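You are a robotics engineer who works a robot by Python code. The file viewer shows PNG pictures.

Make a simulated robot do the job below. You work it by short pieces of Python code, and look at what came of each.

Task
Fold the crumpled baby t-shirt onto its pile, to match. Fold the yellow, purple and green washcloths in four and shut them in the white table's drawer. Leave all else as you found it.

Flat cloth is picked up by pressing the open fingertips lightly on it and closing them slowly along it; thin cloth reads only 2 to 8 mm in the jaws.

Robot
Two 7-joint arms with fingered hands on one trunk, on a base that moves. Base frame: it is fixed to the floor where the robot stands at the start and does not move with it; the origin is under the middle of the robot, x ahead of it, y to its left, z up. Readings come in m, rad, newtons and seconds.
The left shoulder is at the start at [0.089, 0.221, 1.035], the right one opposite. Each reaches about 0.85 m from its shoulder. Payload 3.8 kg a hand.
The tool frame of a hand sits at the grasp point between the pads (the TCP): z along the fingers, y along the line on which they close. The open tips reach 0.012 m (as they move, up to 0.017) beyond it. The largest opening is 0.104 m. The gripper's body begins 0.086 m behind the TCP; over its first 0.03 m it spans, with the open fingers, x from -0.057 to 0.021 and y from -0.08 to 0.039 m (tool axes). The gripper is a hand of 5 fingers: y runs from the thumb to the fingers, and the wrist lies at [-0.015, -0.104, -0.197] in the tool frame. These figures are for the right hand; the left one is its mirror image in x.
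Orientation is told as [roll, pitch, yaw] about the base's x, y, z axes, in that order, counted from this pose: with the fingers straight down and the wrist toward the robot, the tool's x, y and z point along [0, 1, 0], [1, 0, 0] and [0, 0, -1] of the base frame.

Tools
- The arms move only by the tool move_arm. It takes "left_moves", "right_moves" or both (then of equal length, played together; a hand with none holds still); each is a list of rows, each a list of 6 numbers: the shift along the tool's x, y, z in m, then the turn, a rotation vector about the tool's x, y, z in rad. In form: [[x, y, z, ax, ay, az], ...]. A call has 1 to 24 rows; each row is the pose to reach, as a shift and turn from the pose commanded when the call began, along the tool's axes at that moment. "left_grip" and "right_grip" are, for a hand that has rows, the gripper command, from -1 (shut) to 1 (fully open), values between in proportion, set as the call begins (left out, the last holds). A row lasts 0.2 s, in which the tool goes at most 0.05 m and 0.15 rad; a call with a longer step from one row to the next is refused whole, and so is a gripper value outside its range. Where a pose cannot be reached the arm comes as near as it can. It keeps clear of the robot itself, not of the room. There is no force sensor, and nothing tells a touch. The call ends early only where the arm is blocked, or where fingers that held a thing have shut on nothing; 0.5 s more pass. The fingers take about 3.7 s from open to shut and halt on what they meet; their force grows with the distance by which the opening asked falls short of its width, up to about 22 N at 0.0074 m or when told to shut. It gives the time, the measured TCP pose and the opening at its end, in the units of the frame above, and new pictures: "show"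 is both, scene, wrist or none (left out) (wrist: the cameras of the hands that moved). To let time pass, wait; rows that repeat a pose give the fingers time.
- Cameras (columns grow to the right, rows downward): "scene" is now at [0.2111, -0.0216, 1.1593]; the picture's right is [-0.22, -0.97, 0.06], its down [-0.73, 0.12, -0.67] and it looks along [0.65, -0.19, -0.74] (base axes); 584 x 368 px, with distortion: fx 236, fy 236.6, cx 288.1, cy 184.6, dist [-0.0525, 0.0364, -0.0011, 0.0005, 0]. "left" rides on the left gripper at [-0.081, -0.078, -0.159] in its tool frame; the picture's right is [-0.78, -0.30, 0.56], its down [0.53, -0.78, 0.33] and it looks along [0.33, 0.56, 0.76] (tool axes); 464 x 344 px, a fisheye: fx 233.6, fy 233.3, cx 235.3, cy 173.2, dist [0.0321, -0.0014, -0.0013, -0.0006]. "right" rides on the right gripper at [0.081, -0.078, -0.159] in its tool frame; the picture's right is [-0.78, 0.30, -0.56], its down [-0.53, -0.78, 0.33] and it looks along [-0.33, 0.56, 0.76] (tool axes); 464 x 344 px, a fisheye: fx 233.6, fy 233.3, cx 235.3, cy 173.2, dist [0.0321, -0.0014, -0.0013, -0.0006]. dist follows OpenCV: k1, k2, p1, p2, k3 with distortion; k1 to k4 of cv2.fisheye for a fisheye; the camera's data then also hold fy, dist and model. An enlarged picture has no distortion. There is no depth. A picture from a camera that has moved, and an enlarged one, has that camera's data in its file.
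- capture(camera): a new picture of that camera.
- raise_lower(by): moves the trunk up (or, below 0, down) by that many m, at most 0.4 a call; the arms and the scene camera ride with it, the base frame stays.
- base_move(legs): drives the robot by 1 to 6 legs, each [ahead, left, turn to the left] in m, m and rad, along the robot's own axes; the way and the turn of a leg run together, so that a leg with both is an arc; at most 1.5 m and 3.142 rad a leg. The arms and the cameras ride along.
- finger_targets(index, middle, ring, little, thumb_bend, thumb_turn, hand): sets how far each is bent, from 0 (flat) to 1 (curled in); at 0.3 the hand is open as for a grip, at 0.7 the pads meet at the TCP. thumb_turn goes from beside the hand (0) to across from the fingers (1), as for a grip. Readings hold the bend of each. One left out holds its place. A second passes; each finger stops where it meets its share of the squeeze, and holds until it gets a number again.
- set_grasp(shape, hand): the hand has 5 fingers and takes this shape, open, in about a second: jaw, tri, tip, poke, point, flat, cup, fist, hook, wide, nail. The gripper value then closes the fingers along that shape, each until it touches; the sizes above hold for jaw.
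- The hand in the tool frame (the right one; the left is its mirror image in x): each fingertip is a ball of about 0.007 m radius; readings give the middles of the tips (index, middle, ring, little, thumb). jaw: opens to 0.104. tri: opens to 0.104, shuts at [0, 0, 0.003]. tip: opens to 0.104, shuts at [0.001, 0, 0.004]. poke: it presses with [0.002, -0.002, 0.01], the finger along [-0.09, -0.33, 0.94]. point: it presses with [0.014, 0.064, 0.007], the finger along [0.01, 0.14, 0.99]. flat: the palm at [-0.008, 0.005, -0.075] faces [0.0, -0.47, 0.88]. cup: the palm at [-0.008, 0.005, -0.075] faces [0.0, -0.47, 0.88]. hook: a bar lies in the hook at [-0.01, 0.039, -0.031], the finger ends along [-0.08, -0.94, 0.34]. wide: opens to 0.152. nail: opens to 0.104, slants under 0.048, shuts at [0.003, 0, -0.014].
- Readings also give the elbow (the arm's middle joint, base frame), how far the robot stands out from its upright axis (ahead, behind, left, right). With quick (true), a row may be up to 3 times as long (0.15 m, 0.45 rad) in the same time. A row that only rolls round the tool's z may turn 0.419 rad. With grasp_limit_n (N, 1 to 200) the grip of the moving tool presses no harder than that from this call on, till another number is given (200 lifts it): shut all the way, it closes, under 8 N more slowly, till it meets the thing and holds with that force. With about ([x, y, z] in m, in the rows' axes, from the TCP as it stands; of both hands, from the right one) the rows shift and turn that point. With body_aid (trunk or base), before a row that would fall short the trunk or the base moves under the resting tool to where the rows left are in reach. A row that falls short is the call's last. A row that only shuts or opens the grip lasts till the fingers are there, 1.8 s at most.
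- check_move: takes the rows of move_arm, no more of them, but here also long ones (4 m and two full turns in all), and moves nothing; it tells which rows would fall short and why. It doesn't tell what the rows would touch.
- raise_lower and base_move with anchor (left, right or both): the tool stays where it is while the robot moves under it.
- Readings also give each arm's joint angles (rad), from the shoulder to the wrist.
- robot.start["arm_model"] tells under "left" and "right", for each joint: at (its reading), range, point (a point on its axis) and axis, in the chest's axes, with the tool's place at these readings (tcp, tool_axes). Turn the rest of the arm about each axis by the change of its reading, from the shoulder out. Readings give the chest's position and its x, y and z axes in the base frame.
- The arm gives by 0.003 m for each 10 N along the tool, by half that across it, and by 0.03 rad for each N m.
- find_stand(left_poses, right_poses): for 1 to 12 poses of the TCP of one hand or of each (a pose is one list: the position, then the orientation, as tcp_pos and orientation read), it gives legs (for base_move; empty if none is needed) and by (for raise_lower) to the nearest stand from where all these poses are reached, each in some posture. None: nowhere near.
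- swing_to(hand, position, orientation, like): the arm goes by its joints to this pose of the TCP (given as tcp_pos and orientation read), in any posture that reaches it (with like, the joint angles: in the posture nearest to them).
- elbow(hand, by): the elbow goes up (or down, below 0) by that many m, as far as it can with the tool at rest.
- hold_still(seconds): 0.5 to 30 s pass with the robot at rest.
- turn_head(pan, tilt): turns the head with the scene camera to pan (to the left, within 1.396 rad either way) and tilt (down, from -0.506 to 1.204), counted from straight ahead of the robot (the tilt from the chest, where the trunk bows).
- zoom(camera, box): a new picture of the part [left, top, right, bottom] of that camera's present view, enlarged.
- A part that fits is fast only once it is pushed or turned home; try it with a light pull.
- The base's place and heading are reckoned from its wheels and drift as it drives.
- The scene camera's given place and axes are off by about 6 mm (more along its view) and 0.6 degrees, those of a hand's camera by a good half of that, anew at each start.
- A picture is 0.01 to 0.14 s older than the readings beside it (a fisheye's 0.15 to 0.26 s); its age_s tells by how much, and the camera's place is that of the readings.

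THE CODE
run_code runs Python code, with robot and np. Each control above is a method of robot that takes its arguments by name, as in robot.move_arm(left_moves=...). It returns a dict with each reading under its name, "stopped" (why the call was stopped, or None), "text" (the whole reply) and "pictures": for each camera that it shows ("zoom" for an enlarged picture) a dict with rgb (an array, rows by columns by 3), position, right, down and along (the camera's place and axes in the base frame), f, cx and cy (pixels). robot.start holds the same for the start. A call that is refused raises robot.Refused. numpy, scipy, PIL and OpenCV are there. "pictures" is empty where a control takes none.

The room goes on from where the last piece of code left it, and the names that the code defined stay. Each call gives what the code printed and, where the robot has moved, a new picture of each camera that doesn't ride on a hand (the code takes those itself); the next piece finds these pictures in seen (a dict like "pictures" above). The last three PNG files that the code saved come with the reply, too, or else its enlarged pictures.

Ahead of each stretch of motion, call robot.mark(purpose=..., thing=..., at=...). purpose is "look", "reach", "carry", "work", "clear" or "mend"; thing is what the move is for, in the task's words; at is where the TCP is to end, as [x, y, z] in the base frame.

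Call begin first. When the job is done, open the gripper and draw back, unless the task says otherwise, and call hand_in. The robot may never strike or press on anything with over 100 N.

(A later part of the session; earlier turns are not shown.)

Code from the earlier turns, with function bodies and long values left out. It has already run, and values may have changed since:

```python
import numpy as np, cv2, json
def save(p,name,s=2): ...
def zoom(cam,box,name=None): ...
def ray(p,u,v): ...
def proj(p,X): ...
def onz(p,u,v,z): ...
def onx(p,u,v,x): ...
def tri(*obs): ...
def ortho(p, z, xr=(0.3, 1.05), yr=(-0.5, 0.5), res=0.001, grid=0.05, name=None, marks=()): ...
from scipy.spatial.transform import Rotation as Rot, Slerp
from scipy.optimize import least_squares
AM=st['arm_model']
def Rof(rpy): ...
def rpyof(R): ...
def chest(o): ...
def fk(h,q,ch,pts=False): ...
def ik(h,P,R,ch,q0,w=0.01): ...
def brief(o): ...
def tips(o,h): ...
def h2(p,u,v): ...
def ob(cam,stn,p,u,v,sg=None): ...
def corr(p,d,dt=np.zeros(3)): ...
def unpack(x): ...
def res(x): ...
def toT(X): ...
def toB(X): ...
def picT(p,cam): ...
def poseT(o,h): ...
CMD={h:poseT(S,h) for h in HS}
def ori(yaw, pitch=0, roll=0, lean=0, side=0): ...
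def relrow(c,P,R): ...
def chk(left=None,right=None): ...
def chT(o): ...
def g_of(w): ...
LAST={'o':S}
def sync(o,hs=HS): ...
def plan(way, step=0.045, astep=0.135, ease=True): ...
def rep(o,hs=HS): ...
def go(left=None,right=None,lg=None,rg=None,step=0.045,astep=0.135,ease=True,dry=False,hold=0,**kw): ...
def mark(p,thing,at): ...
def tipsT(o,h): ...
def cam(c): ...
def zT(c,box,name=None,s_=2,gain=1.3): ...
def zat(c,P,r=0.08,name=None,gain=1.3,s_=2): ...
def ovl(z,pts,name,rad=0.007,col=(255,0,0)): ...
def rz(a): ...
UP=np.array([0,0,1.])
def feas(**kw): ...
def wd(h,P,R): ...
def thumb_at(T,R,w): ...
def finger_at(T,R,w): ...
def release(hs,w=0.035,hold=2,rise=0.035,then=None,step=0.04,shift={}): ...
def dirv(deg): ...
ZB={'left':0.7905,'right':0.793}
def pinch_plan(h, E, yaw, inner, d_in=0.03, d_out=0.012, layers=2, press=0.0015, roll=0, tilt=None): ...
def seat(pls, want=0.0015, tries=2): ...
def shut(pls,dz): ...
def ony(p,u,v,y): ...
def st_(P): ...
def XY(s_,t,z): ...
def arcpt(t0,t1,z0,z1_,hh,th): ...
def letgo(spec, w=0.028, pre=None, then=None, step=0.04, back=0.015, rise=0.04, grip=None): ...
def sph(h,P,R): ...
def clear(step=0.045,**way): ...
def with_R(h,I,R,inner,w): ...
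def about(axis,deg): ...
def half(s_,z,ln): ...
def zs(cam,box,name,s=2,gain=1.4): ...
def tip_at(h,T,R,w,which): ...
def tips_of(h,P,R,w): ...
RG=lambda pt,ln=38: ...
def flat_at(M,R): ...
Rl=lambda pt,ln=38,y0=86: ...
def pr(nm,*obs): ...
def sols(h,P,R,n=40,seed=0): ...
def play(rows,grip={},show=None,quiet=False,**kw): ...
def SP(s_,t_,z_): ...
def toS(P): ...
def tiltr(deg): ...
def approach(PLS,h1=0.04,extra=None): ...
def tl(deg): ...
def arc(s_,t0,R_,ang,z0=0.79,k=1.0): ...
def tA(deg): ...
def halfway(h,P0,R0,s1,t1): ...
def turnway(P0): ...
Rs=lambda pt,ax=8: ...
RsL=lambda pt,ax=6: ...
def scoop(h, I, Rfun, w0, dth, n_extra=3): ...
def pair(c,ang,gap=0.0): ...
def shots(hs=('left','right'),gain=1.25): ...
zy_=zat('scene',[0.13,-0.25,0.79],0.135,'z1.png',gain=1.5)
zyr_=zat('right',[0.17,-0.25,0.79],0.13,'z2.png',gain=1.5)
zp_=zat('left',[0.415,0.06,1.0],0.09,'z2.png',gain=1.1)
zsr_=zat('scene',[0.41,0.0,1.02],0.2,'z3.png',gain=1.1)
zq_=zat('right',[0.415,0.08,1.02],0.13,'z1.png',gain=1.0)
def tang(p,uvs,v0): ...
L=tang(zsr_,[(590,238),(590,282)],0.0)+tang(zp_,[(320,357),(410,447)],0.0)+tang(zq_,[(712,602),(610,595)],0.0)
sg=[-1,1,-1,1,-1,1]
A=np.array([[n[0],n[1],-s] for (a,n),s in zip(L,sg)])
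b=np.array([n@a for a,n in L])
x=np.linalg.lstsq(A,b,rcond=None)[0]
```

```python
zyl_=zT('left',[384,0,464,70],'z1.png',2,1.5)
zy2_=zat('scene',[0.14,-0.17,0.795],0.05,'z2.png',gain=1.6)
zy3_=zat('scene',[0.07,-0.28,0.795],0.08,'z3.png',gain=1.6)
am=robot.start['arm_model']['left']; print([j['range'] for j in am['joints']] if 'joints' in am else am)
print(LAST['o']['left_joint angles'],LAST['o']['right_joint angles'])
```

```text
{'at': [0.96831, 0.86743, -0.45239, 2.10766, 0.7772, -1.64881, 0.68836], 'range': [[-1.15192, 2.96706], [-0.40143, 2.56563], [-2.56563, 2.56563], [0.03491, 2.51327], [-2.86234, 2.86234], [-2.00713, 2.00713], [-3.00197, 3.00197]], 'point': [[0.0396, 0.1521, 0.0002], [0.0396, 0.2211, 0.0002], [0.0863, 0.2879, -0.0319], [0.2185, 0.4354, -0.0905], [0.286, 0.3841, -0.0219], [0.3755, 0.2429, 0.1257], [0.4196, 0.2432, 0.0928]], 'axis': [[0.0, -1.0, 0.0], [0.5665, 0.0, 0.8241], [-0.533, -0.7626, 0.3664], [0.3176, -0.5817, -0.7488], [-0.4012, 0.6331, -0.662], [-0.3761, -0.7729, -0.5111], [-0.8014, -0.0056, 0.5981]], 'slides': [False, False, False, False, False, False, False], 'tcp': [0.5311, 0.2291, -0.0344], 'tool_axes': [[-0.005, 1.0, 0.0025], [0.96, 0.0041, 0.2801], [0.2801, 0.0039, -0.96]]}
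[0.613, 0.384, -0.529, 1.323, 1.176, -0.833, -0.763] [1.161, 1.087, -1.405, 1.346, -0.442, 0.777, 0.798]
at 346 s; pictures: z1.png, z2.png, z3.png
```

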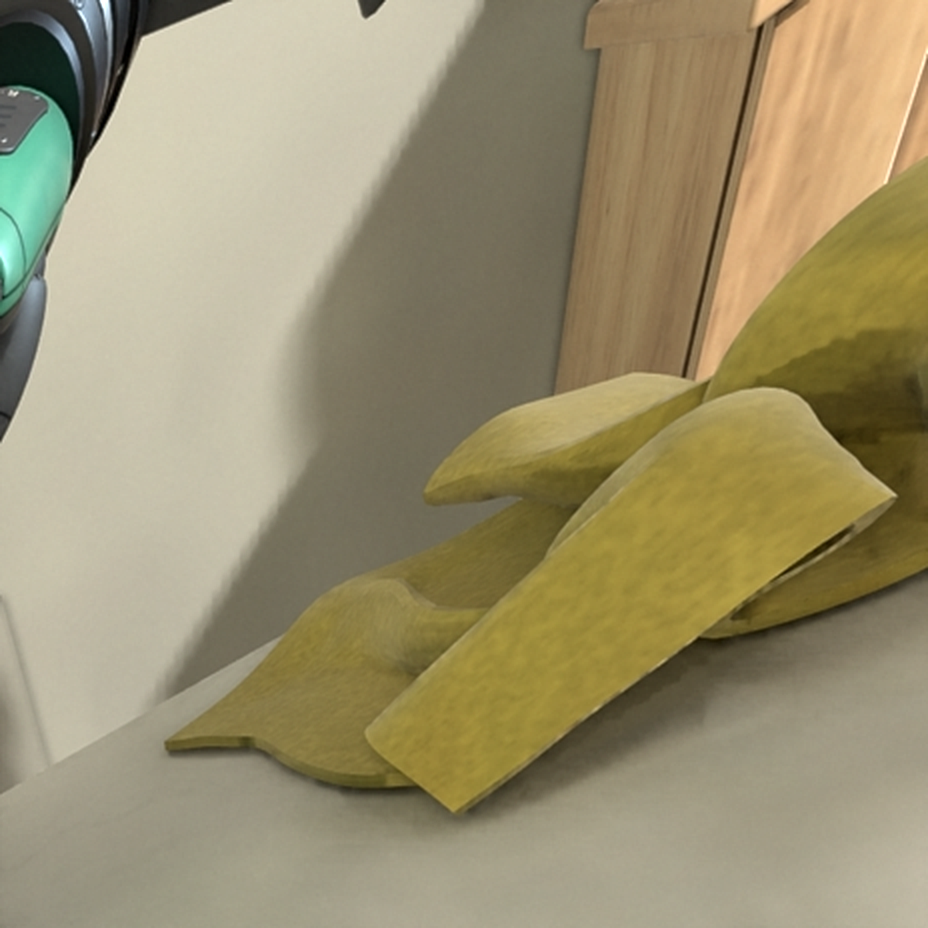

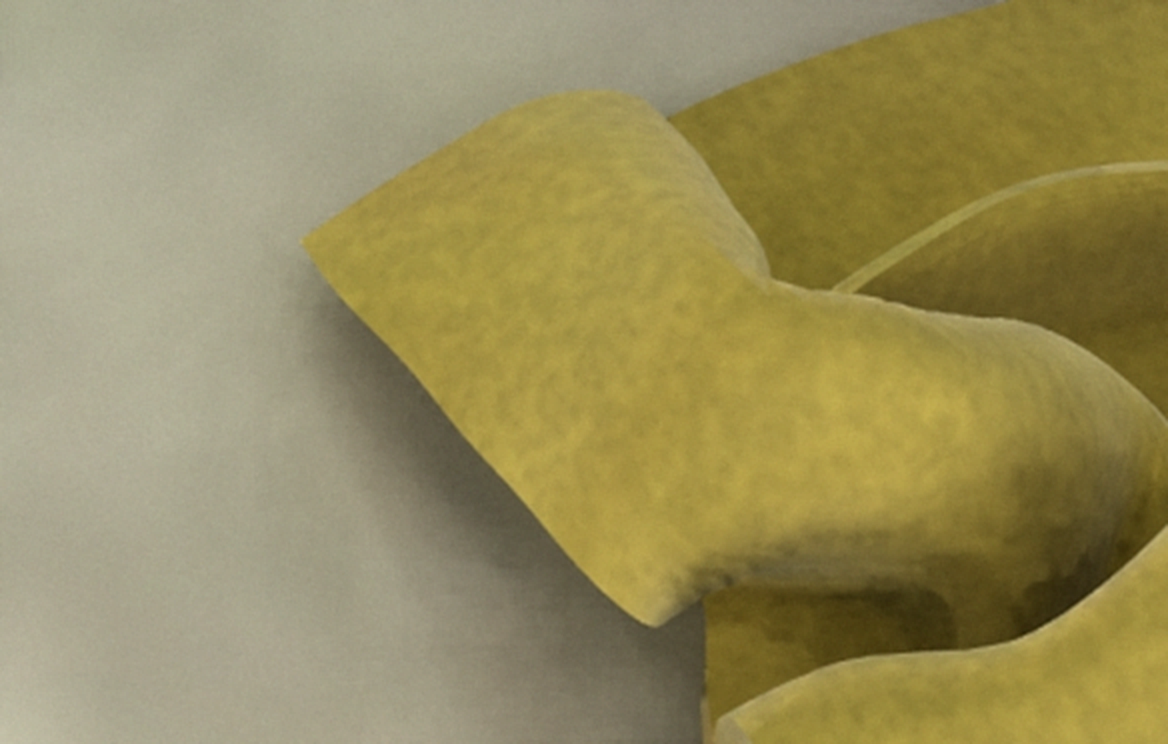

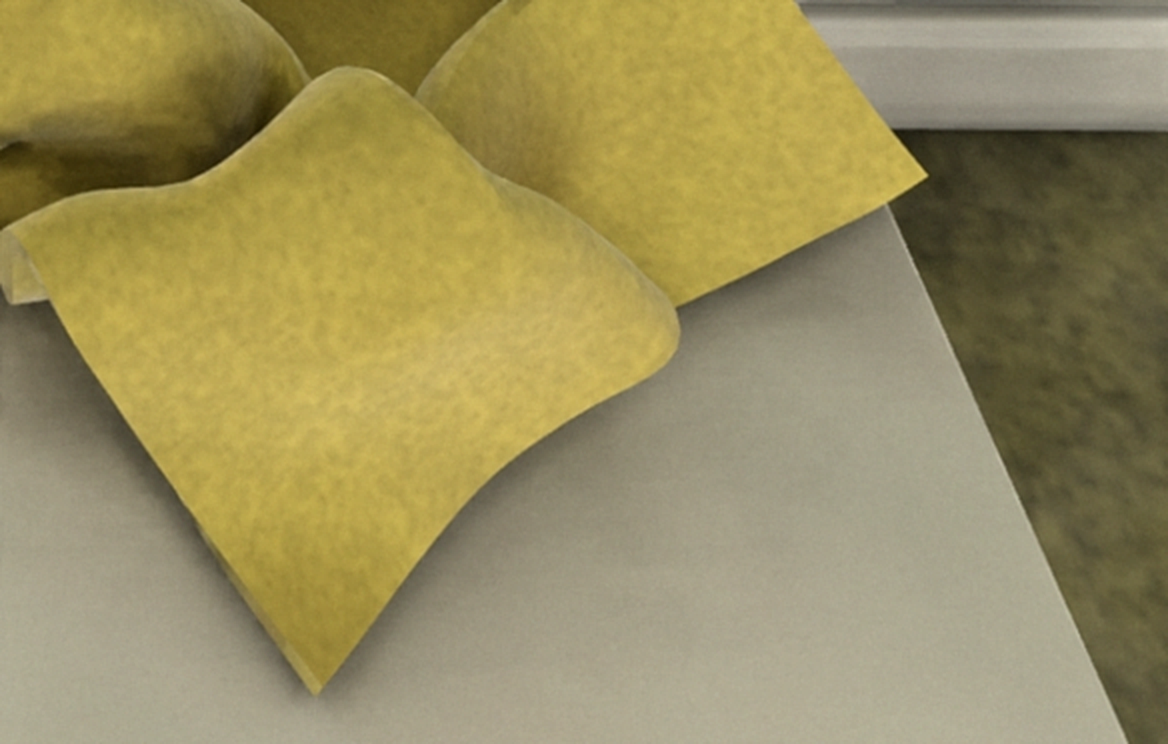

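```python
Cl=pr('left corner',(zyl_,456,811),(zy2_,302,240))
Ln=pr('lobe near end',(zyl_,895,495),(zy2_,652,627))
pr('hump',(zyl_,368,735),(zy2_,560,93))
pr('far corner',(zyl_,166,745),(zy_,612,110),(zyr_,392,801))
pr('right corner?',(zyl_,424,495),(zy3_,928,175))
# heights along the raised edge
def edge3(pa,ptsa,pb,ptsb,n=6):
    # points of polyline a matched to polyline b along epipolar lines
    A=np.array(ptsa,float); B=np.array(ptsb,float)
    tb=np.linspace(0,len(B)-1,200); Bs=np.c_[np.interp(tb,range(len(B)),B[:,0]),np.interp(tb,range(len(B)),B[:,1])]
    for a in A:
        res_=[tri((pa,a[0],a[1]),(pb,b[0],b[1])) for b in Bs]; k=int(np.argmin([r[1].sum() for r in res_])); print('  ',res_[k][0].round(3),(res_[k][1]*1000).round(1))
edge3(zy2_,[(350,303),(400,358),(465,437),(530,510),(590,580)],zyl_,[(456,811),(540,752),(620,692),(700,637),(790,570),(895,495)])
zn_=zT('right',[0,0,130,130],'z1.png',2,1.5)
print(zn_['position'])
```

```text
left corner [ 0.163 -0.139  0.786] [0.8 0.8]
lobe near end [ 0.104 -0.168  0.805] [0.1 0.1]
hump [ 0.178 -0.173  0.802] [0.2 0.2]
far corner [ 0.236 -0.29   0.785] [2.2 2.6 1.9]
right corner? [ 0.135 -0.379  0.782] [19.3 19.3]
   [ 0.154 -0.144  0.788] [0. 0.]
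   [ 0.145 -0.148  0.791] [0. 0.]
   [ 0.132 -0.153  0.797] [0. 0.]
   [ 0.12  -0.158  0.801] [0. 0.]
   [ 0.109 -0.162  0.806] [0. 0.]
[ 0.1717 -0.3678  0.9425]
at 346 s; pictures: z1.png
```

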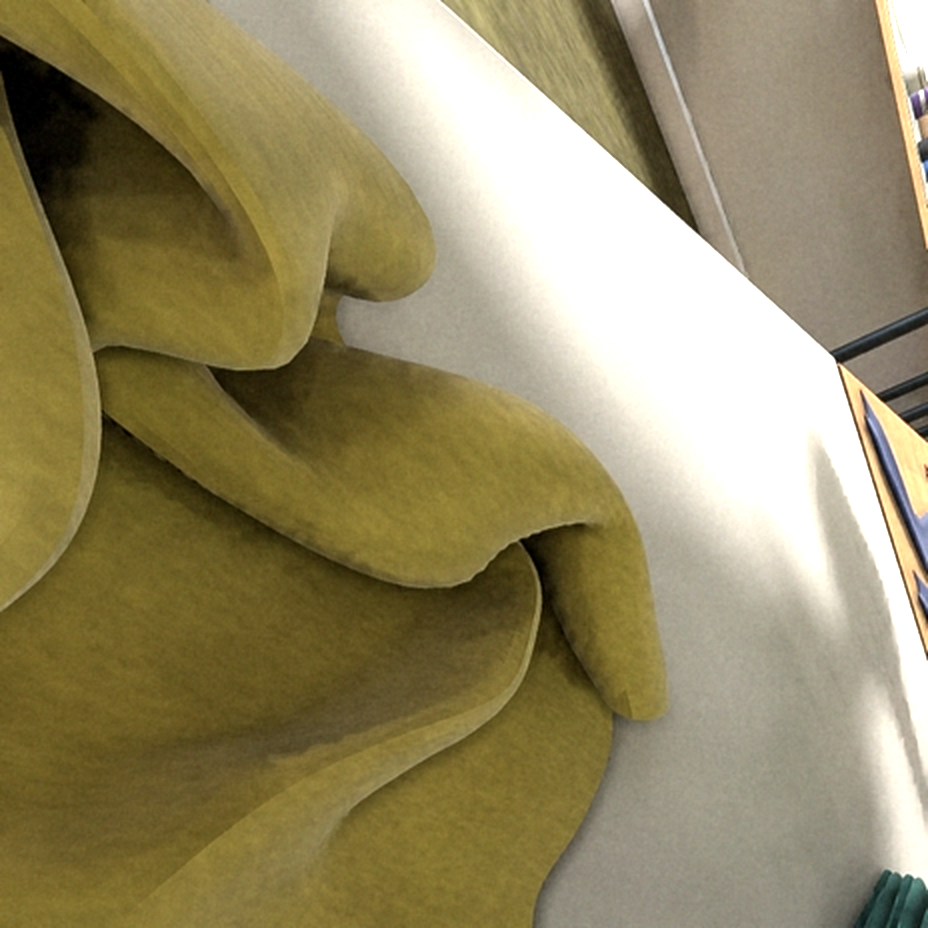

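```python
RyL=ori(-72,pitch=-45); RyR=ori(28,pitch=-45); wy=0.04
tL=np.array([0.131,-0.153,ZB['left']+0.002]); tR=np.array([0.043,-0.243,ZB['right']+0.002])
hovL=(tip_at('left',tL-dirv(-72)*0.04+UP*0.012,RyL,wy,'thumb'),RyL)
hovR=(tip_at('right',tR-dirv(40)*0.04+UP*0.012,RyR,wy,'thumb'),RyR)
inL=(tip_at('left',tL+dirv(-72)*0.018,RyL,wy,'thumb'),RyL); inR=(tip_at('right',tR+dirv(40)*0.018,RyR,wy,'thumb'),RyR)
def slerp(A,B,t): return Slerp([0,1],Rot.from_matrix([A,B]))(t).as_matrix()
WL=[(np.array([0.26,0.03,0.865]),slerp(CMD['left'][1],RyL,0.4)),(np.array([0.15,-0.07,0.86]),RyL),hovL]
WR=[(np.array([0.17,-0.275,0.915]),slerp(CMD['right'][1],RyR,0.45)),(np.array([0.04,-0.275,0.885]),RyR),hovR]
print([wd('left',*w_) for w_ in WL+[inL]],[wd('right',*w_) for w_ in WR+[inR]])
print(feas(left=WL+[inL],right=WR+[inR])); clear(left=WL+[inL],right=WR+[inR])
def track(h,way,q0=None,step=0.045):
    rows=plan({h:way},step)[h]; q=np.array(q0 if q0 is not None else LAST['o'][h+'_joint angles']); ch=chT(LAST['o']); out=[]
    for P,R in rows:
        q,e1,e2=ik(h,P,R,ch,q); out.append(np.r_[q,e1,e2])
    return np.array(out)
np.set_printoptions(suppress=True,linewidth=150)
print(track('left',WL+[inL])[::3].round(2)); print(track('right',WR+[inR])[::3].round(2))
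```

```text
[0.463, 0.435, 0.456, 0.496] [0.387, 0.314, 0.353, 0.362]
True
hands 0.048 12 [1, 1] rail/cloths (0.045, 0, 2) table (0.011, 12, 7) rows 13
[[ 0.57  0.41 -0.51  1.42  1.2  -0.84 -0.76  0.    0.  ]
 [ 0.29  0.44 -0.47  1.75  1.41 -0.77 -0.95  0.    0.  ]
 [ 0.12  0.3  -0.56  1.78  1.53 -0.69 -1.29  0.    0.  ]
 [ 0.2   0.06 -0.67  1.49  1.48 -0.6  -1.41  0.    0.  ]]
[[ 1.12  1.17 -1.39  1.46 -0.38  0.72  0.8   0.    0.  ]
 [ 0.91  1.61 -1.45  1.97  0.37  0.52  0.34  0.    0.  ]
 [ 0.91  1.83 -1.81  2.24  1.01  0.68 -0.18  0.    0.  ]
 [ 0.82  1.62 -2.05  2.14  1.27  0.99 -0.41  0.    0.  ]]
at 346 s; pictures: scene
```

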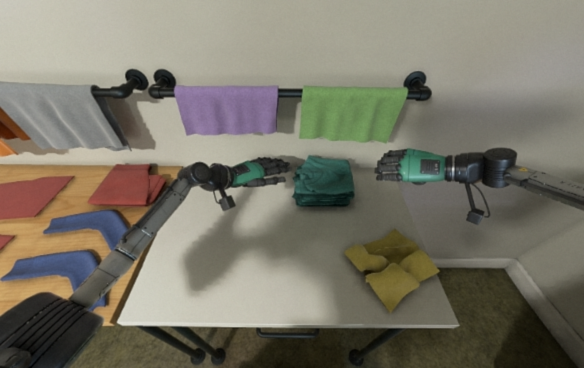

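```python
ch=chT(LAST['o']); q0=np.array(LAST['o']['right_joint angles'])
tgt=(np.array([0.02,-0.275,0.875]),RyR)
for qs in ([0.0,1.0,-0.8,2.2,0.3,0.2,0],[-0.2,0.8,-0.5,2.2,0.3,0.2,0],[0.3,1.2,-1.2,2.2,0.5,0.3,0],[-0.3,0.5,-0.3,2.2,0.3,0.2,0]):
    q,e1,e2=ik('right',*tgt,ch,qs)
    path=np.array([fk('right',q0+(q-q0)*t,ch)[0] for t in np.linspace(0,1,7)])
    print(q.round(2),round(e1,4),round(e2,3)); print('   u',path[:,0].round(3),'v',path[:,1].round(3),'z',path[:,2].round(3))
print(toT(np.array(LAST['o']['right_elbow'])) if 'right_elbow' in LAST['o'] else [k for k in LAST['o']])
```

```text
[ 0.    1.8  -1.27  2.27  1.32  1.08 -0.39] 0.0 0.0
   u [0.32  0.243 0.176 0.124 0.085 0.054 0.02 ] v [-0.254 -0.235 -0.224 -0.224 -0.234 -0.252 -0.275] z [0.901 0.875 0.871 0.878 0.886 0.886 0.875]
[-0.18  1.82 -1.11  2.27  1.35  1.12 -0.4 ] 0.0 0.0
   u [0.32  0.24  0.172 0.121 0.083 0.053 0.02 ] v [-0.254 -0.236 -0.228 -0.229 -0.24  -0.256 -0.275] z [0.901 0.874 0.871 0.88  0.888 0.888 0.875]
[ 0.29  1.79 -1.53  2.27  1.28  1.03 -0.37] 0.0 0.0
   u [0.32  0.246 0.181 0.128 0.088 0.055 0.02 ] v [-0.254 -0.234 -0.223 -0.221 -0.23  -0.248 -0.275] z [0.901 0.877 0.872 0.876 0.883 0.883 0.875]
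[-0.27  1.83 -1.04  2.27  1.37  1.14 -0.4 ] 0.0 0.0
   u [0.32  0.239 0.17  0.119 0.082 0.053 0.02 ] v [-0.254 -0.237 -0.23  -0.232 -0.243 -0.258 -0.275] z [0.901 0.873 0.871 0.88  0.889 0.889 0.875]
[-0.0843 -0.467   1.1299]
at 346 s; pictures: none, as the robot has not moved
```

```python
def ikfix(h,P,R,ch,q0,j,val):
    rg=np.array(AM[h]['range']); q0=np.clip(np.array(q0,float),rg[:,0]+0.03,rg[:,1]-0.03)
    def f_(q):
        p,r=fk(h,q,ch); return np.r_[(p-P)*5,Rot.from_matrix(r@R.T).as_rotvec(),(q[j]-val)*0.5]
    s=least_squares(f_,q0,bounds=(rg[:,0]+0.02,rg[:,1]-0.02),max_nfev=80)
    return s.x,np.linalg.norm(f_(s.x))
for nm,tg in (('pre',tgt),('in',inR)):
    q=np.array([0.0,1.5,-1.2,2.2,1.3,1.0,-0.4])
    for v in (1.5,1.3,1.1,0.9,0.7,0.5):
        q,e=ikfix('right',*tg,ch,q,1,v); J=fk('right',q,ch,True)[2]
        print(nm,q.round(2),round(e,3),'elbow',J[3].round(2))
print(ch)
```

```text
pre [ 0.32  1.73 -1.57  2.23  1.27  1.07 -0.39] 0.128 elbow [-0.23 -0.51  1.22]
pre [ 0.3   1.69 -1.57  2.2   1.27  1.1  -0.41] 0.217 elbow [-0.23 -0.52  1.21]
pre [ 0.29  1.65 -1.57  2.17  1.27  1.13 -0.42] 0.306 elbow [-0.23 -0.52  1.2 ]
pre [ 0.28  1.6  -1.57  2.14  1.27  1.17 -0.44] 0.395 elbow [-0.22 -0.51  1.18]
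pre [ 1.17  1.42 -2.55  2.06  1.36  1.38 -0.52] 0.468 elbow [-0.19 -0.51  1.15]
pre [ 1.13  1.35 -2.55  2.03  1.4   1.46 -0.55] 0.546 elbow [-0.17 -0.5   1.14]
in [ 0.44  1.46 -1.57  2.1   1.42  0.89 -0.53] 0.02 elbow [-0.21 -0.51  1.15]
in [ 1.34  1.35 -2.55  2.08  1.54  1.07 -0.55] 0.03 elbow [-0.16 -0.5   1.15]
in [ 1.3   1.28 -2.55  2.05  1.57  1.15 -0.57] 0.111 elbow [-0.14 -0.5   1.15]
in [ 1.27  1.22 -2.55  2.02  1.61  1.23 -0.58] 0.193 elbow [-0.13 -0.49  1.14]
in [ 1.24  1.16 -2.55  1.99  1.64  1.3  -0.59] 0.276 elbow [-0.12 -0.48  1.13]
in [ 1.21  1.1  -2.55  1.96  1.67  1.37 -0.6 ] 0.359 elbow [-0.11 -0.47  1.12]
(array([-0.2668, -0.0007,  1.2061]), array([[ 0.9963,  0.0016,  0.0857],
       [-0.0015,  1.    , -0.    ],
       [-0.0857, -0.0001,  0.9963]]))
at 346 s; pictures: none, as the robot has not moved
```

```python
mark('reach','yellow washcloth',hovL[0])
o=robot.raise_lower(by=0.10,anchor='both'); LAST['o']=o; sync(o); brief(o)
o=robot.set_grasp(shape='jaw',hand='left'); LAST['o']=o
rep(o)
WL=[(np.array([0.26,0.03,0.865]),slerp(CMD['left'][1],RyL,0.4)),(np.array([0.15,-0.07,0.86]),RyL),hovL]
WR=[(np.array([0.17,-0.28,0.905]),slerp(CMD['right'][1],RyR,0.45)),(np.array([0.04,-0.285,0.875]),RyR),hovR]
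print([wd('left',*w_) for w_ in WL+[inL]],[wd('right',*w_) for w_ in WR+[inR]])
print(feas(left=WL+[inL],right=WR+[inR])); clear(left=WL+[inL],right=WR+[inR])
print(track('left',WL+[inL])[::3].round(2)); print(track('right',WR+[inR])[::3].round(2))
```

```text
t 348.3 stopped None
  left [0.7916, 0.1213, 0.8206] [-0.002, -0.332, -0.648] open 0.0 q [0.63, 0.201, -0.511, 0.799, 1.41, -0.71, -1.257]
  right [0.8633, -0.1978, 0.899] [-0.698, -0.304, 1.951] open 0.0286 q [0.977, 0.817, -1.431, 0.913, -0.295, 0.885, 0.515]
  base [0.2353, -0.1055, 0.261] chest [0.211, -0.1099, 1.3061] [0.9661, 0.2574, -0.0185] trunk [-0.377, 0.079]
  left T [0.3341 0.0723 0.8208] rpy [ -0.1 -19.  -52.1] err mm [-0.2  0.1  0.2] deg 0.0 open 0.0979
  right T [ 0.3208 -0.2547  0.8994] rpy [-40.  -17.4  96.8] err mm [-0.1 -0.1  0.4] deg 0.0 open 0.0286
[0.535, 0.52, 0.543, 0.579] [0.469, 0.419, 0.45, 0.461]
True
hands 0.048 12 [1, 1] rail/cloths (0.045, 0, 2) table (0.011, 12, 7) rows 13
[[ 0.56  0.24 -0.51  0.95  1.41 -0.73 -1.22  0.    0.  ]
 [ 0.24  0.28 -0.45  1.35  1.6  -0.77 -1.4   0.    0.  ]
 [ 0.08  0.12 -0.47  1.34  1.73 -0.81 -1.75  0.    0.  ]
 [ 0.22 -0.14 -0.48  0.94  1.76 -0.75 -1.99  0.    0.  ]]
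[[ 0.92  0.91 -1.41  1.06 -0.24  0.82  0.52  0.    0.  ]
 [ 0.49  1.3  -1.23  1.6   0.34  0.63  0.21  0.    0.  ]
 [ 0.18  1.46 -1.27  1.84  1.02  0.81 -0.23  0.    0.  ]
 [ 0.05  1.27 -1.34  1.73  1.19  1.   -0.32  0.    0.  ]]
at 349 s; pictures: scene
```

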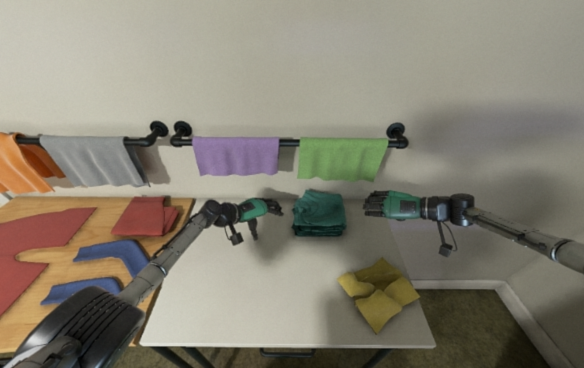

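```python
o=go(left=WL,right=WR,lg=wy,rg=wy,step=0.04)
print(o['left_joint angles'],o['right_joint angles'])
print(tipsT(o,'left').round(3)); print(tipsT(o,'right').round(3))
zl_=zat('left',[0.14,-0.15,0.795],0.06,'z1.png',gain=1.4)
zr_=zat('right',[0.045,-0.24,0.80],0.065,'z2.png',gain=1.4)
zs_=zat('scene',[0.08,-0.21,0.80],0.11,'z3.png',gain=1.4)
```

```text
t 354.1 rows 12 q2 [[0.131, 0.084], [-0.075, 1.25]]
  left T [ 0.125  -0.1324  0.825 ] rpy [  0.1 -45.  -72. ] err mm [ 1.  -1.   0.4] deg 0.1 open 0.0393
  right T [ 0.0273 -0.2623  0.8273] rpy [ -0.4 -44.9  28.4] err mm [-0.4 -1.8  0.7] deg 0.3 open 0.0392
[0.131, 0.084, -0.592, 1.211, 1.855, -0.712, -1.885] [-0.075, 1.25, -1.194, 1.719, 1.136, 0.963, -0.305]
[[ 0.126 -0.155  0.841]
 [ 0.143 -0.15   0.841]
 [ 0.157 -0.143  0.845]
 [ 0.17  -0.131  0.854]
 [ 0.119 -0.116  0.803]]
[[ 0.044 -0.247  0.843]
 [ 0.051 -0.261  0.844]
 [ 0.057 -0.278  0.847]
 [ 0.058 -0.294  0.856]
 [ 0.011 -0.271  0.805]]
at 354 s; pictures: scene, z1.png, z2.png, z3.png
```

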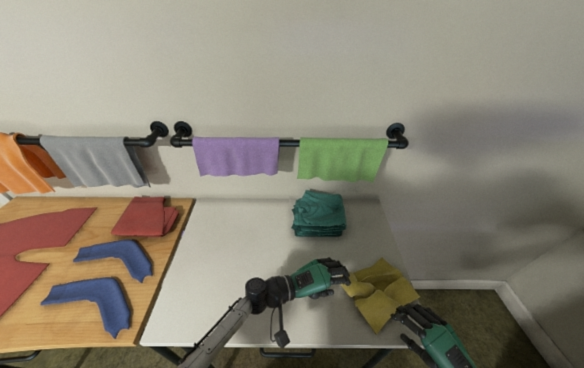

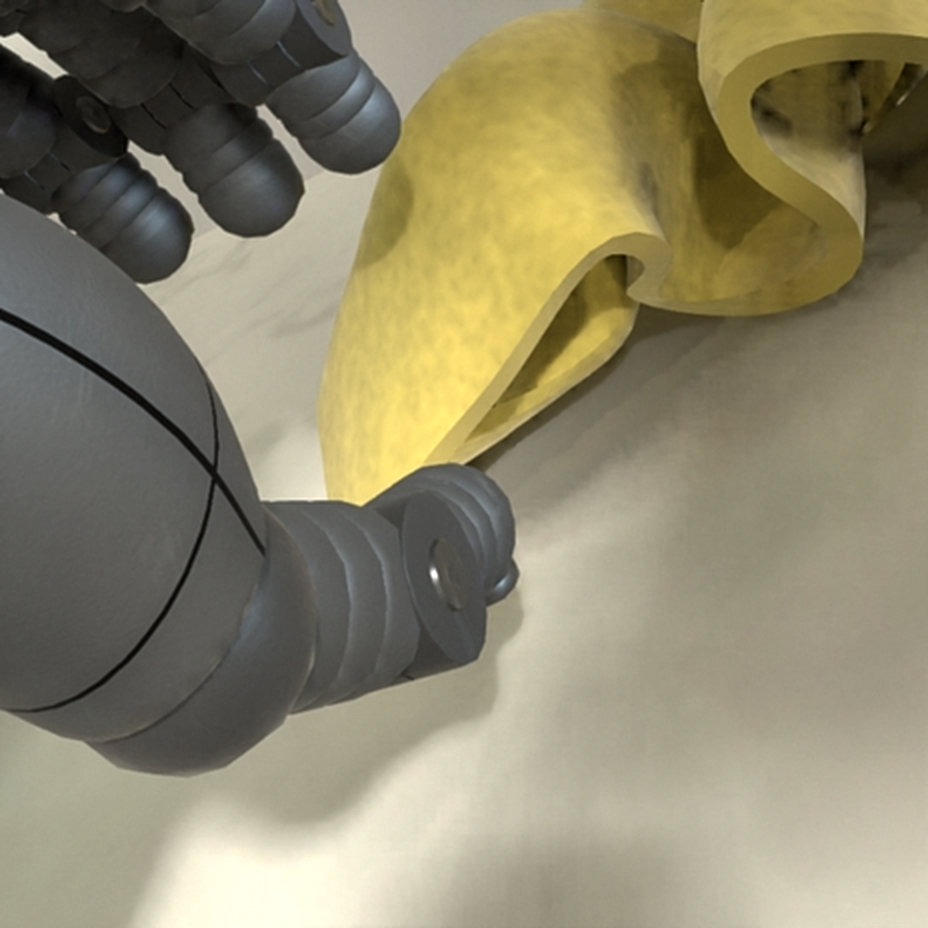

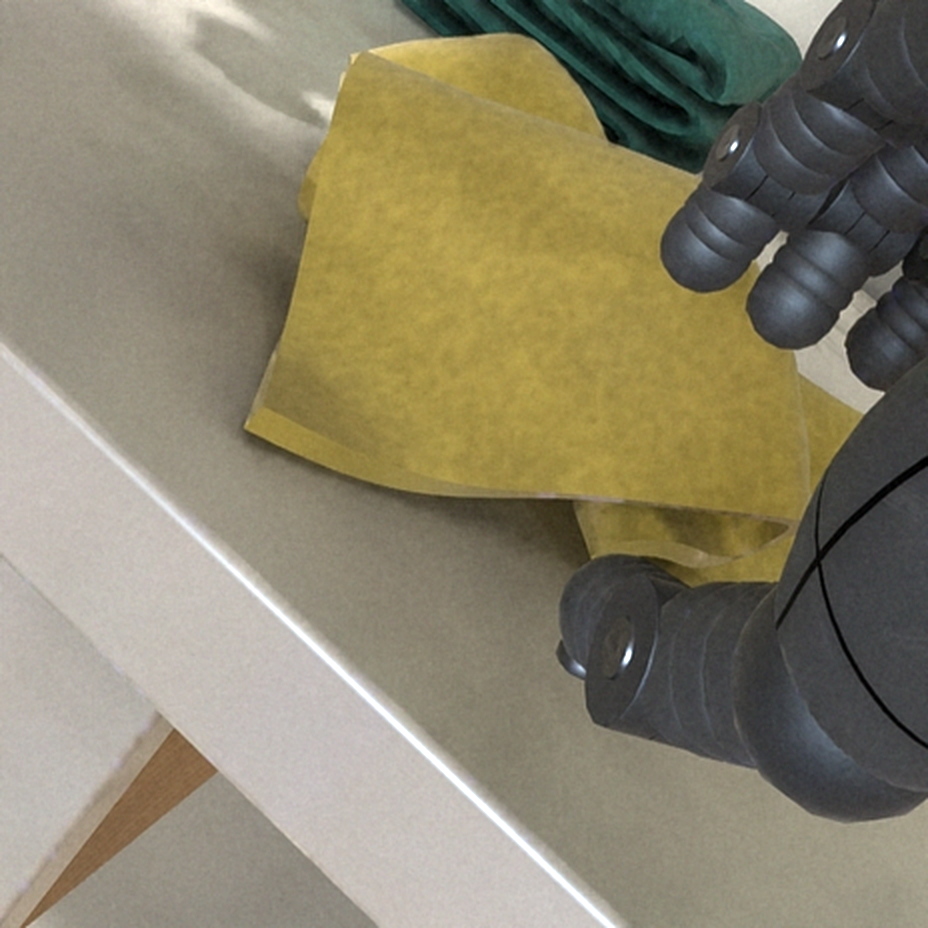

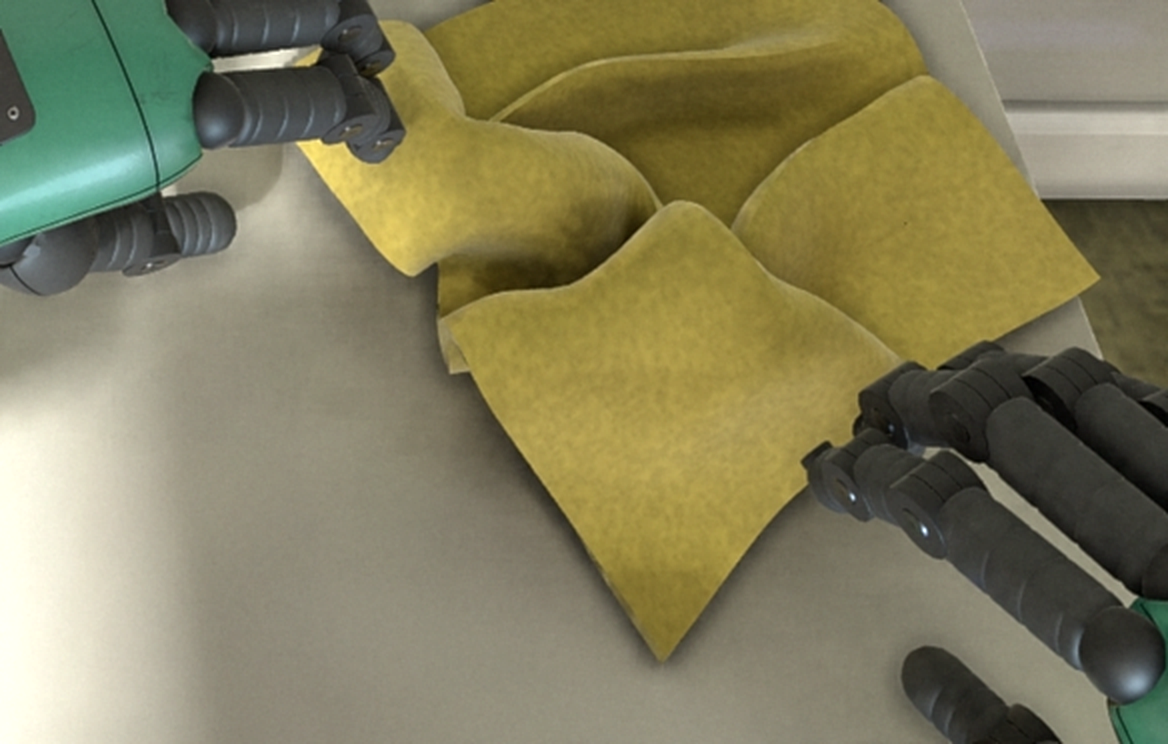

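```python
pr('near corner',(zs_,663,660),(zr_,246,428))
edge3(zs_,[(690,625),(720,585),(745,553),(770,525),(800,494)],zr_,[(246,428),(320,462),(400,485),(470,494),(540,497),(680,508),(790,522)])
print('under layer R',[onz(zr_,u,v,0.784).round(3) for u,v in ((575,505),(590,555))])
pr('lobe near end',(zs_,413,273),(zl_,645,237))
print('nose L',[onz(zl_,u,v,0.785).round(3) for u,v in ((467,460),(520,425),(580,380),(630,330),(700,313),(790,308))])
edge3(zs_,[(305,150),(330,180),(360,215),(385,247)],zl_,[(425,462),(470,405),(520,340),(570,275),(610,240),(645,235)])
for p_,h in ((zl_,'left'),(zr_,'right'),(zs_,'left'),(zs_,'right')):
    print(h,proj(p_,tipsT(o,h)[[0,4]]).round(0).tolist())
```

```text
near corner [ 0.02  -0.216  0.786] [1.2 1.2]
   [ 0.028 -0.226  0.785] [0. 0.]
   [ 0.036 -0.236  0.787] [0. 0.]
   [ 0.043 -0.243  0.789] [0. 0.]
   [ 0.048 -0.25   0.793] [0.1 0.1]
   [ 0.054 -0.258  0.797] [0.1 0.1]
under layer R [array([ 0.077, -0.254,  0.784]), array([ 0.066, -0.262,  0.784])]
lobe near end [ 0.107 -0.17   0.801] [0.9 0.9]
nose L [array([ 0.148, -0.157,  0.785]), array([ 0.14 , -0.161,  0.785]), array([ 0.131, -0.168,  0.785]), array([ 0.125, -0.177,  0.785]), array([ 0.111, -0.174,  0.785]), array([ 0.095, -0.167,  0.785])]
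   [ 0.143 -0.148  0.794] [0. 0.]
   [ 0.133 -0.153  0.798] [0. 0.]
   [ 0.121 -0.158  0.802] [0. 0.]
   [ 0.111 -0.163  0.805] [0. 0.]
left [[338.0, 116.0], [432.0, 522.0]]
right [[705.0, 238.0], [614.0, 606.0]]
left [[371.0, 132.0], [206.0, 219.0]]
right [[824.0, 469.0], [921.0, 680.0]]
at 354 s; pictures: none, as the robot has not moved
```

```python
zL=ZB['left']+0.0005; zR=ZB['right']+0.0005
pathL=[(0.120,-0.130,zL+0.004),(0.123,-0.142,zL),(0.126,-0.152,zL),(0.128,-0.159,zL),(0.131,-0.162,zL+0.003),(0.135,-0.163,zL+0.008),(0.140,-0.163,zL+0.013),(0.143,-0.163,zL+0.016)]
pathR=[(0.026,-0.272,zR+0.004),(0.039,-0.267,zR),(0.048,-0.262,zR),(0.056,-0.256,zR),(0.059,-0.250,zR+0.001),(0.057,-0.243,zR+0.003),(0.053,-0.236,zR+0.005),(0.050,-0.231,zR+0.007)]
rows={'left':[(tip_at('left',p_,RyL,wy,'thumb'),RyL) for p_ in pathL],'right':[(tip_at('right',p_,RyR,wy,'thumb'),RyR) for p_ in pathR]}
t=chk(**rows); assert t.startswith('every row'),t
o=play(rows)
print(tipsT(o,'left')[[0,1,4]].round(3)); print(tipsT(o,'right')[[0,1,4]].round(3))
zl_=zat('left',[0.14,-0.16,0.805],0.05,'z1.png',gain=1.4)
zr_=zat('right',[0.045,-0.235,0.80],0.055,'z2.png',gain=1.4)
zs_=zat('scene',[0.09,-0.21,0.80],0.11,'z3.png',gain=1.4)
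```

```text
t 356.2 rows 8 q2 [[0.29, 0.0], [-0.017, 1.138]]
  left T [ 0.1495 -0.1794  0.8278] rpy [  0.1 -44.9 -72. ] err mm [1.2 0.1 0.7] deg 0.2 open 0.0393
  right T [ 0.0644 -0.2246  0.8205] rpy [ -0.4 -44.9  28.5] err mm [-0.9 -1.7  0.4] deg 0.4 open 0.0393
[[ 0.151 -0.202  0.844]
 [ 0.167 -0.197  0.844]
 [ 0.144 -0.163  0.806]]
[[ 0.081 -0.209  0.837]
 [ 0.089 -0.223  0.837]
 [ 0.048 -0.233  0.798]]
at 356 s; pictures: scene, z1.png, z2.png, z3.png
```

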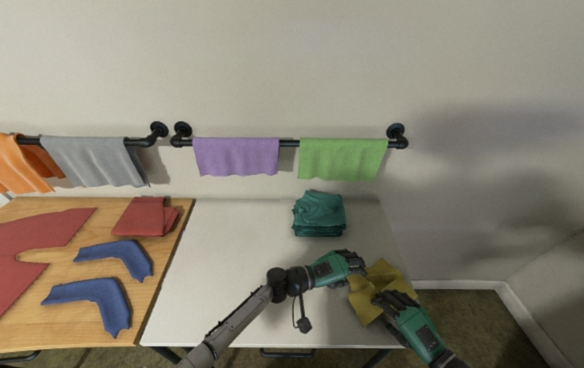

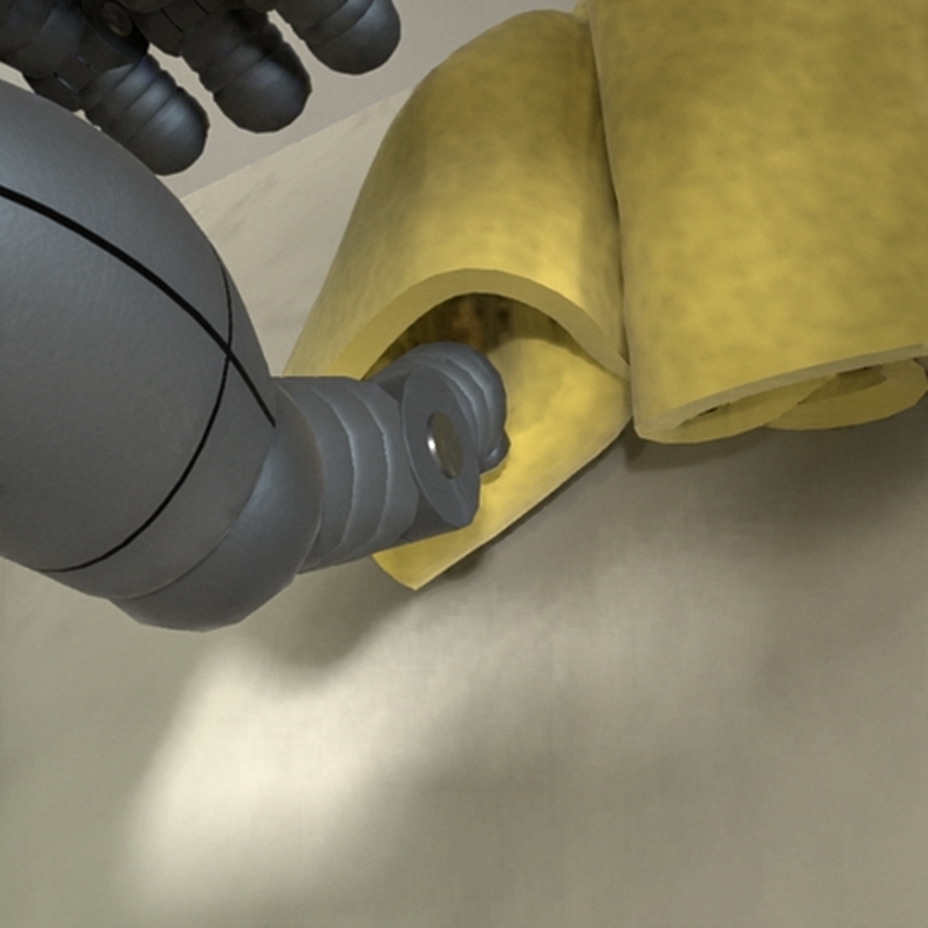

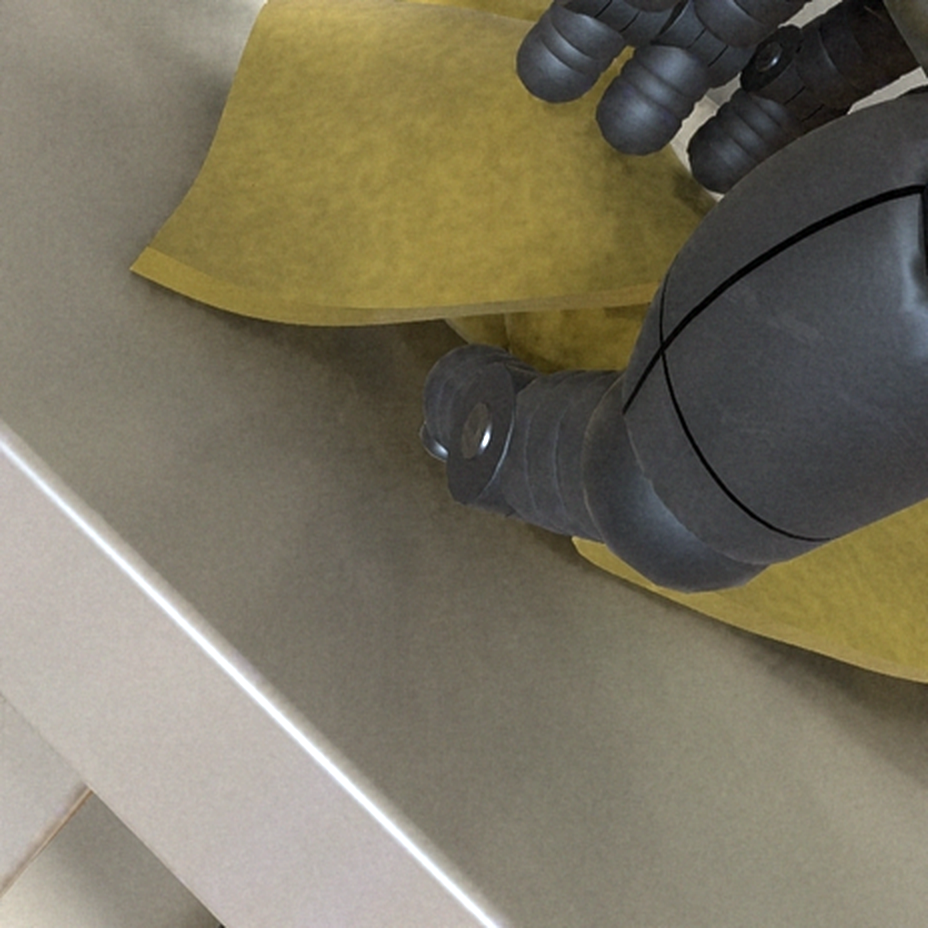

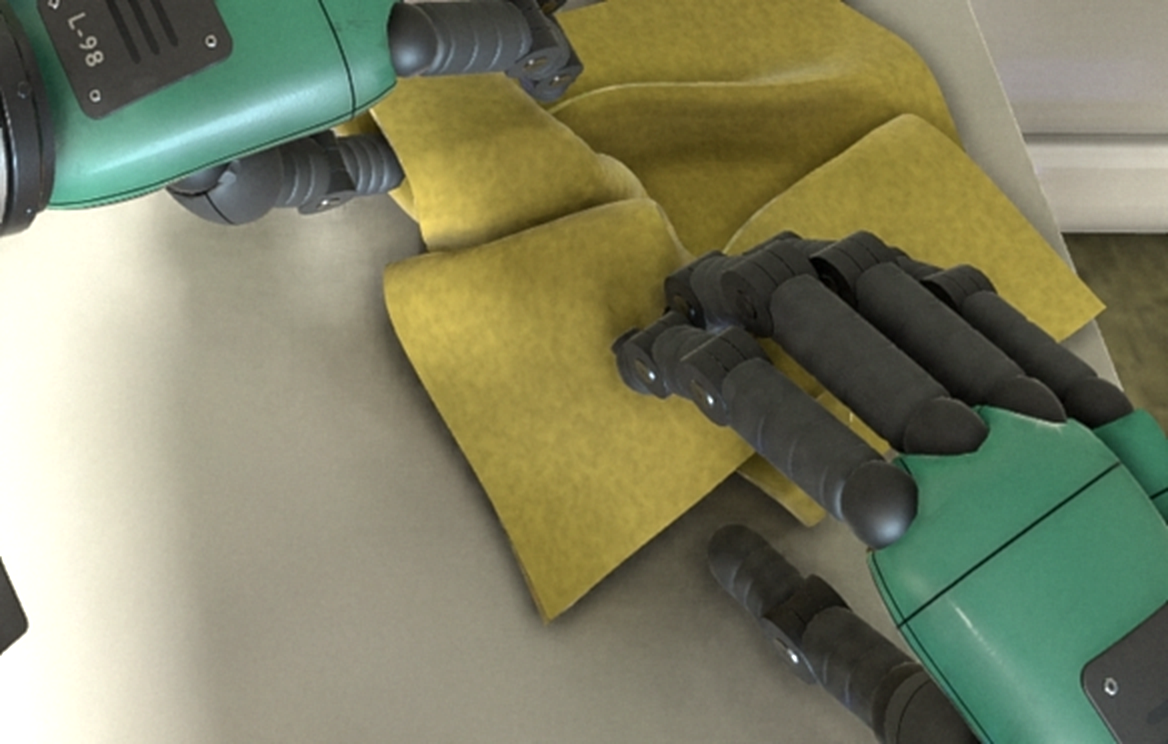

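```python
pr('near corner',(zs_,548,623),(zr_,131,270))
edge3(zs_,[(590,590),(630,557),(670,525),(710,492),(745,463)],zr_,[(131,270),(200,305),(260,320),(340,325),(440,319),(540,311),(650,303)])
print('under layer R',[onz(zr_,u,v,0.784).round(3) for u,v in ((445,322),(465,343))])
print('left edge of near flap'); edge3(zs_,[(520,570),(490,495),(440,410),(400,340)],zr_,[(145,247),(185,195),(215,140),(240,60),(265,0)])
zs2_=zat('scene',[0.14,-0.17,0.805],0.05,'z1.png',gain=1.3)
zr2_=zat('right',[0.14,-0.165,0.805],0.06,'z2.png',gain=1.3)
```

```text
near corner [ 0.036 -0.188  0.786] [1.2 1.2]
   [ 0.044 -0.201  0.787] [0. 0.]
   [ 0.05  -0.212  0.792] [0. 0.]
   [ 0.055 -0.221  0.799] [0. 0.]
   [ 0.06  -0.23   0.807] [0. 0.]
   [ 0.064 -0.239  0.813] [0.1 0.1]
under layer R [array([ 0.093, -0.221,  0.784]), array([ 0.092, -0.226,  0.784])]
left edge of near flap
   [ 0.047 -0.184  0.791] [0. 0.]
   [ 0.058 -0.175  0.808] [0. 0.]
   [ 0.078 -0.166  0.809] [0. 0.]
   [ 0.095 -0.16   0.807] [0.3 0.3]
at 356 s; pictures: z1.png, z2.png
```

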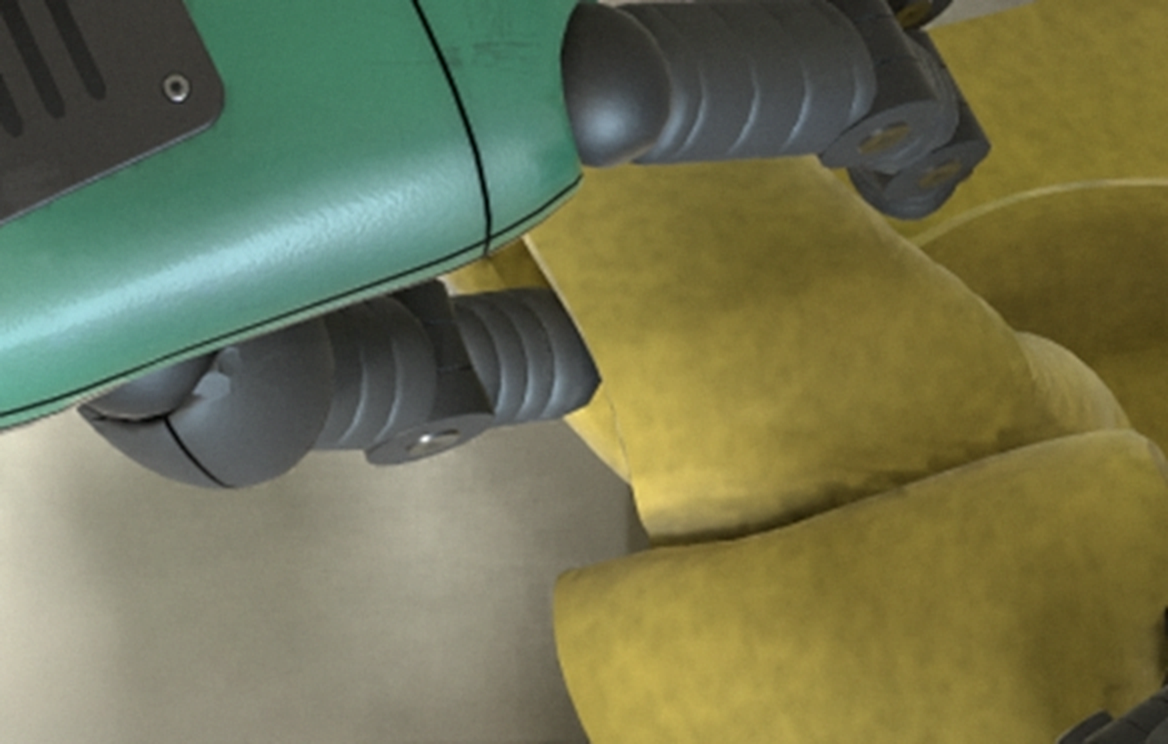

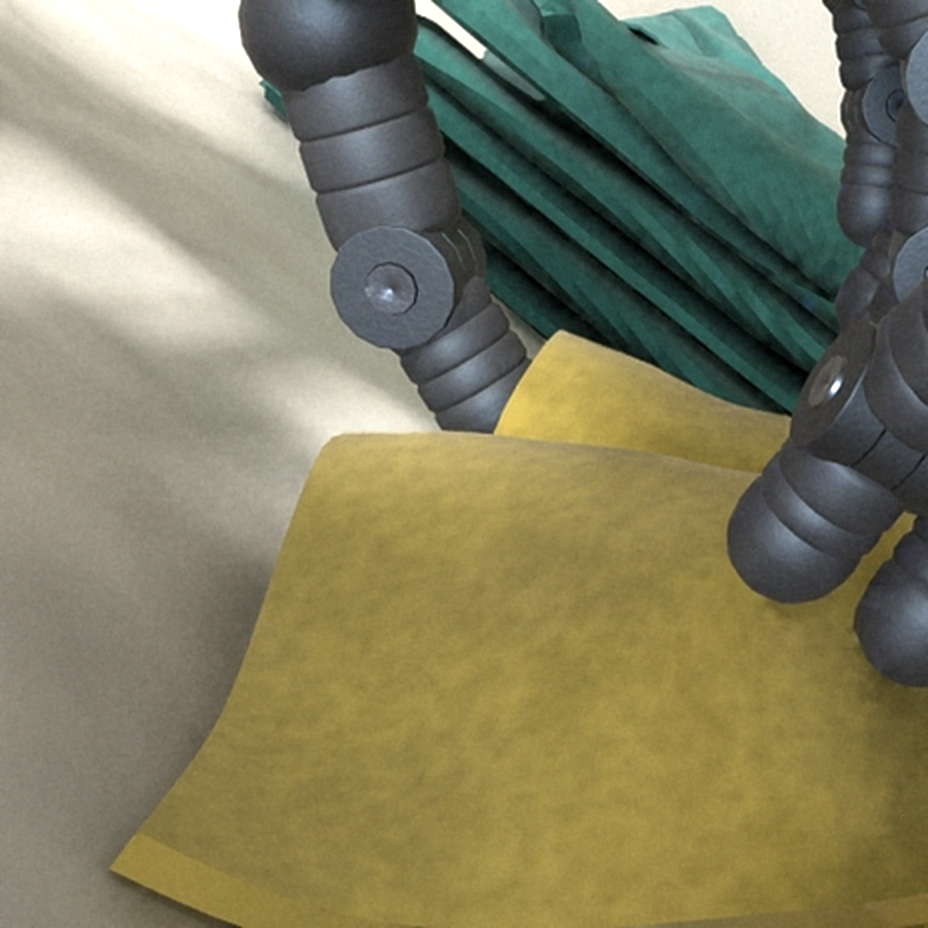

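```python
edge3(zs2_,[(530,245),(565,310),(595,370),(620,440),(640,520)],zl_,[(335,375),(365,335),(400,300),(435,278),(470,270),(510,275),(550,290),(590,330),(628,375)])
wr=0.052
pathL=[(0.1435,-0.166,0.8045),(0.1445,-0.170,0.8045),(0.146,-0.174,0.805),(0.147,-0.177,0.806),(0.1475,-0.178,0.807)]
pathR=[((0.050,-0.234,0.795),0.0456),((0.055,-0.232,0.7925),0.051),((0.062,-0.228,0.792),wr),((0.068,-0.223,0.792),wr),((0.072,-0.218,0.793),wr)]
rows={'left':[(tip_at('left',p_,RyL,wy,'thumb'),RyL) for p_ in pathL],'right':[(tip_at('right',p_,RyR,w_,'thumb'),RyR) for p_,w_ in pathR]}
t=chk(**rows); assert t.startswith('every row'),t
o=play(rows,{'right':wr})
print(tipsT(o,'left')[[0,1,4]].round(3)); print(tipsT(o,'right')[[0,1,4]].round(3))
zl_=zat('left',[0.147,-0.175,0.81],0.05,'z1.png',gain=1.4)
zr_=zat('right',[0.06,-0.215,0.80],0.055,'z2.png',gain=1.4)
zs_=zat('scene',[0.10,-0.2,0.80],0.09,'z3.png',gain=1.4)
```

```text
[ 0.153 -0.162  0.814] [0. 0.]
   [ 0.143 -0.164  0.818] [0. 0.]
   [ 0.135 -0.166  0.819] [0. 0.]
   [ 0.128 -0.168  0.816] [0. 0.]
   [ 0.126 -0.174  0.797] [0. 0.]
t 357.7 rows 5 q2 [[0.337, -0.024], [0.028, 1.08]]
  left T [ 0.1541 -0.1947  0.8288] rpy [  0.1 -45.  -71.9] err mm [ 1.3 -0.2  0.2] deg 0.2 open 0.0393
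  right T [ 0.0906 -0.2093  0.82  ] rpy [ -0.4 -44.9  28.5] err mm [-0.5 -1.4  1.2] deg 0.4 open 0.051
[[ 0.155 -0.218  0.845]
 [ 0.172 -0.213  0.845]
 [ 0.148 -0.178  0.807]]
[[ 0.111 -0.192  0.841]
 [ 0.119 -0.206  0.841]
 [ 0.072 -0.219  0.795]]
at 358 s; pictures: scene, z1.png, z2.png, z3.png
```

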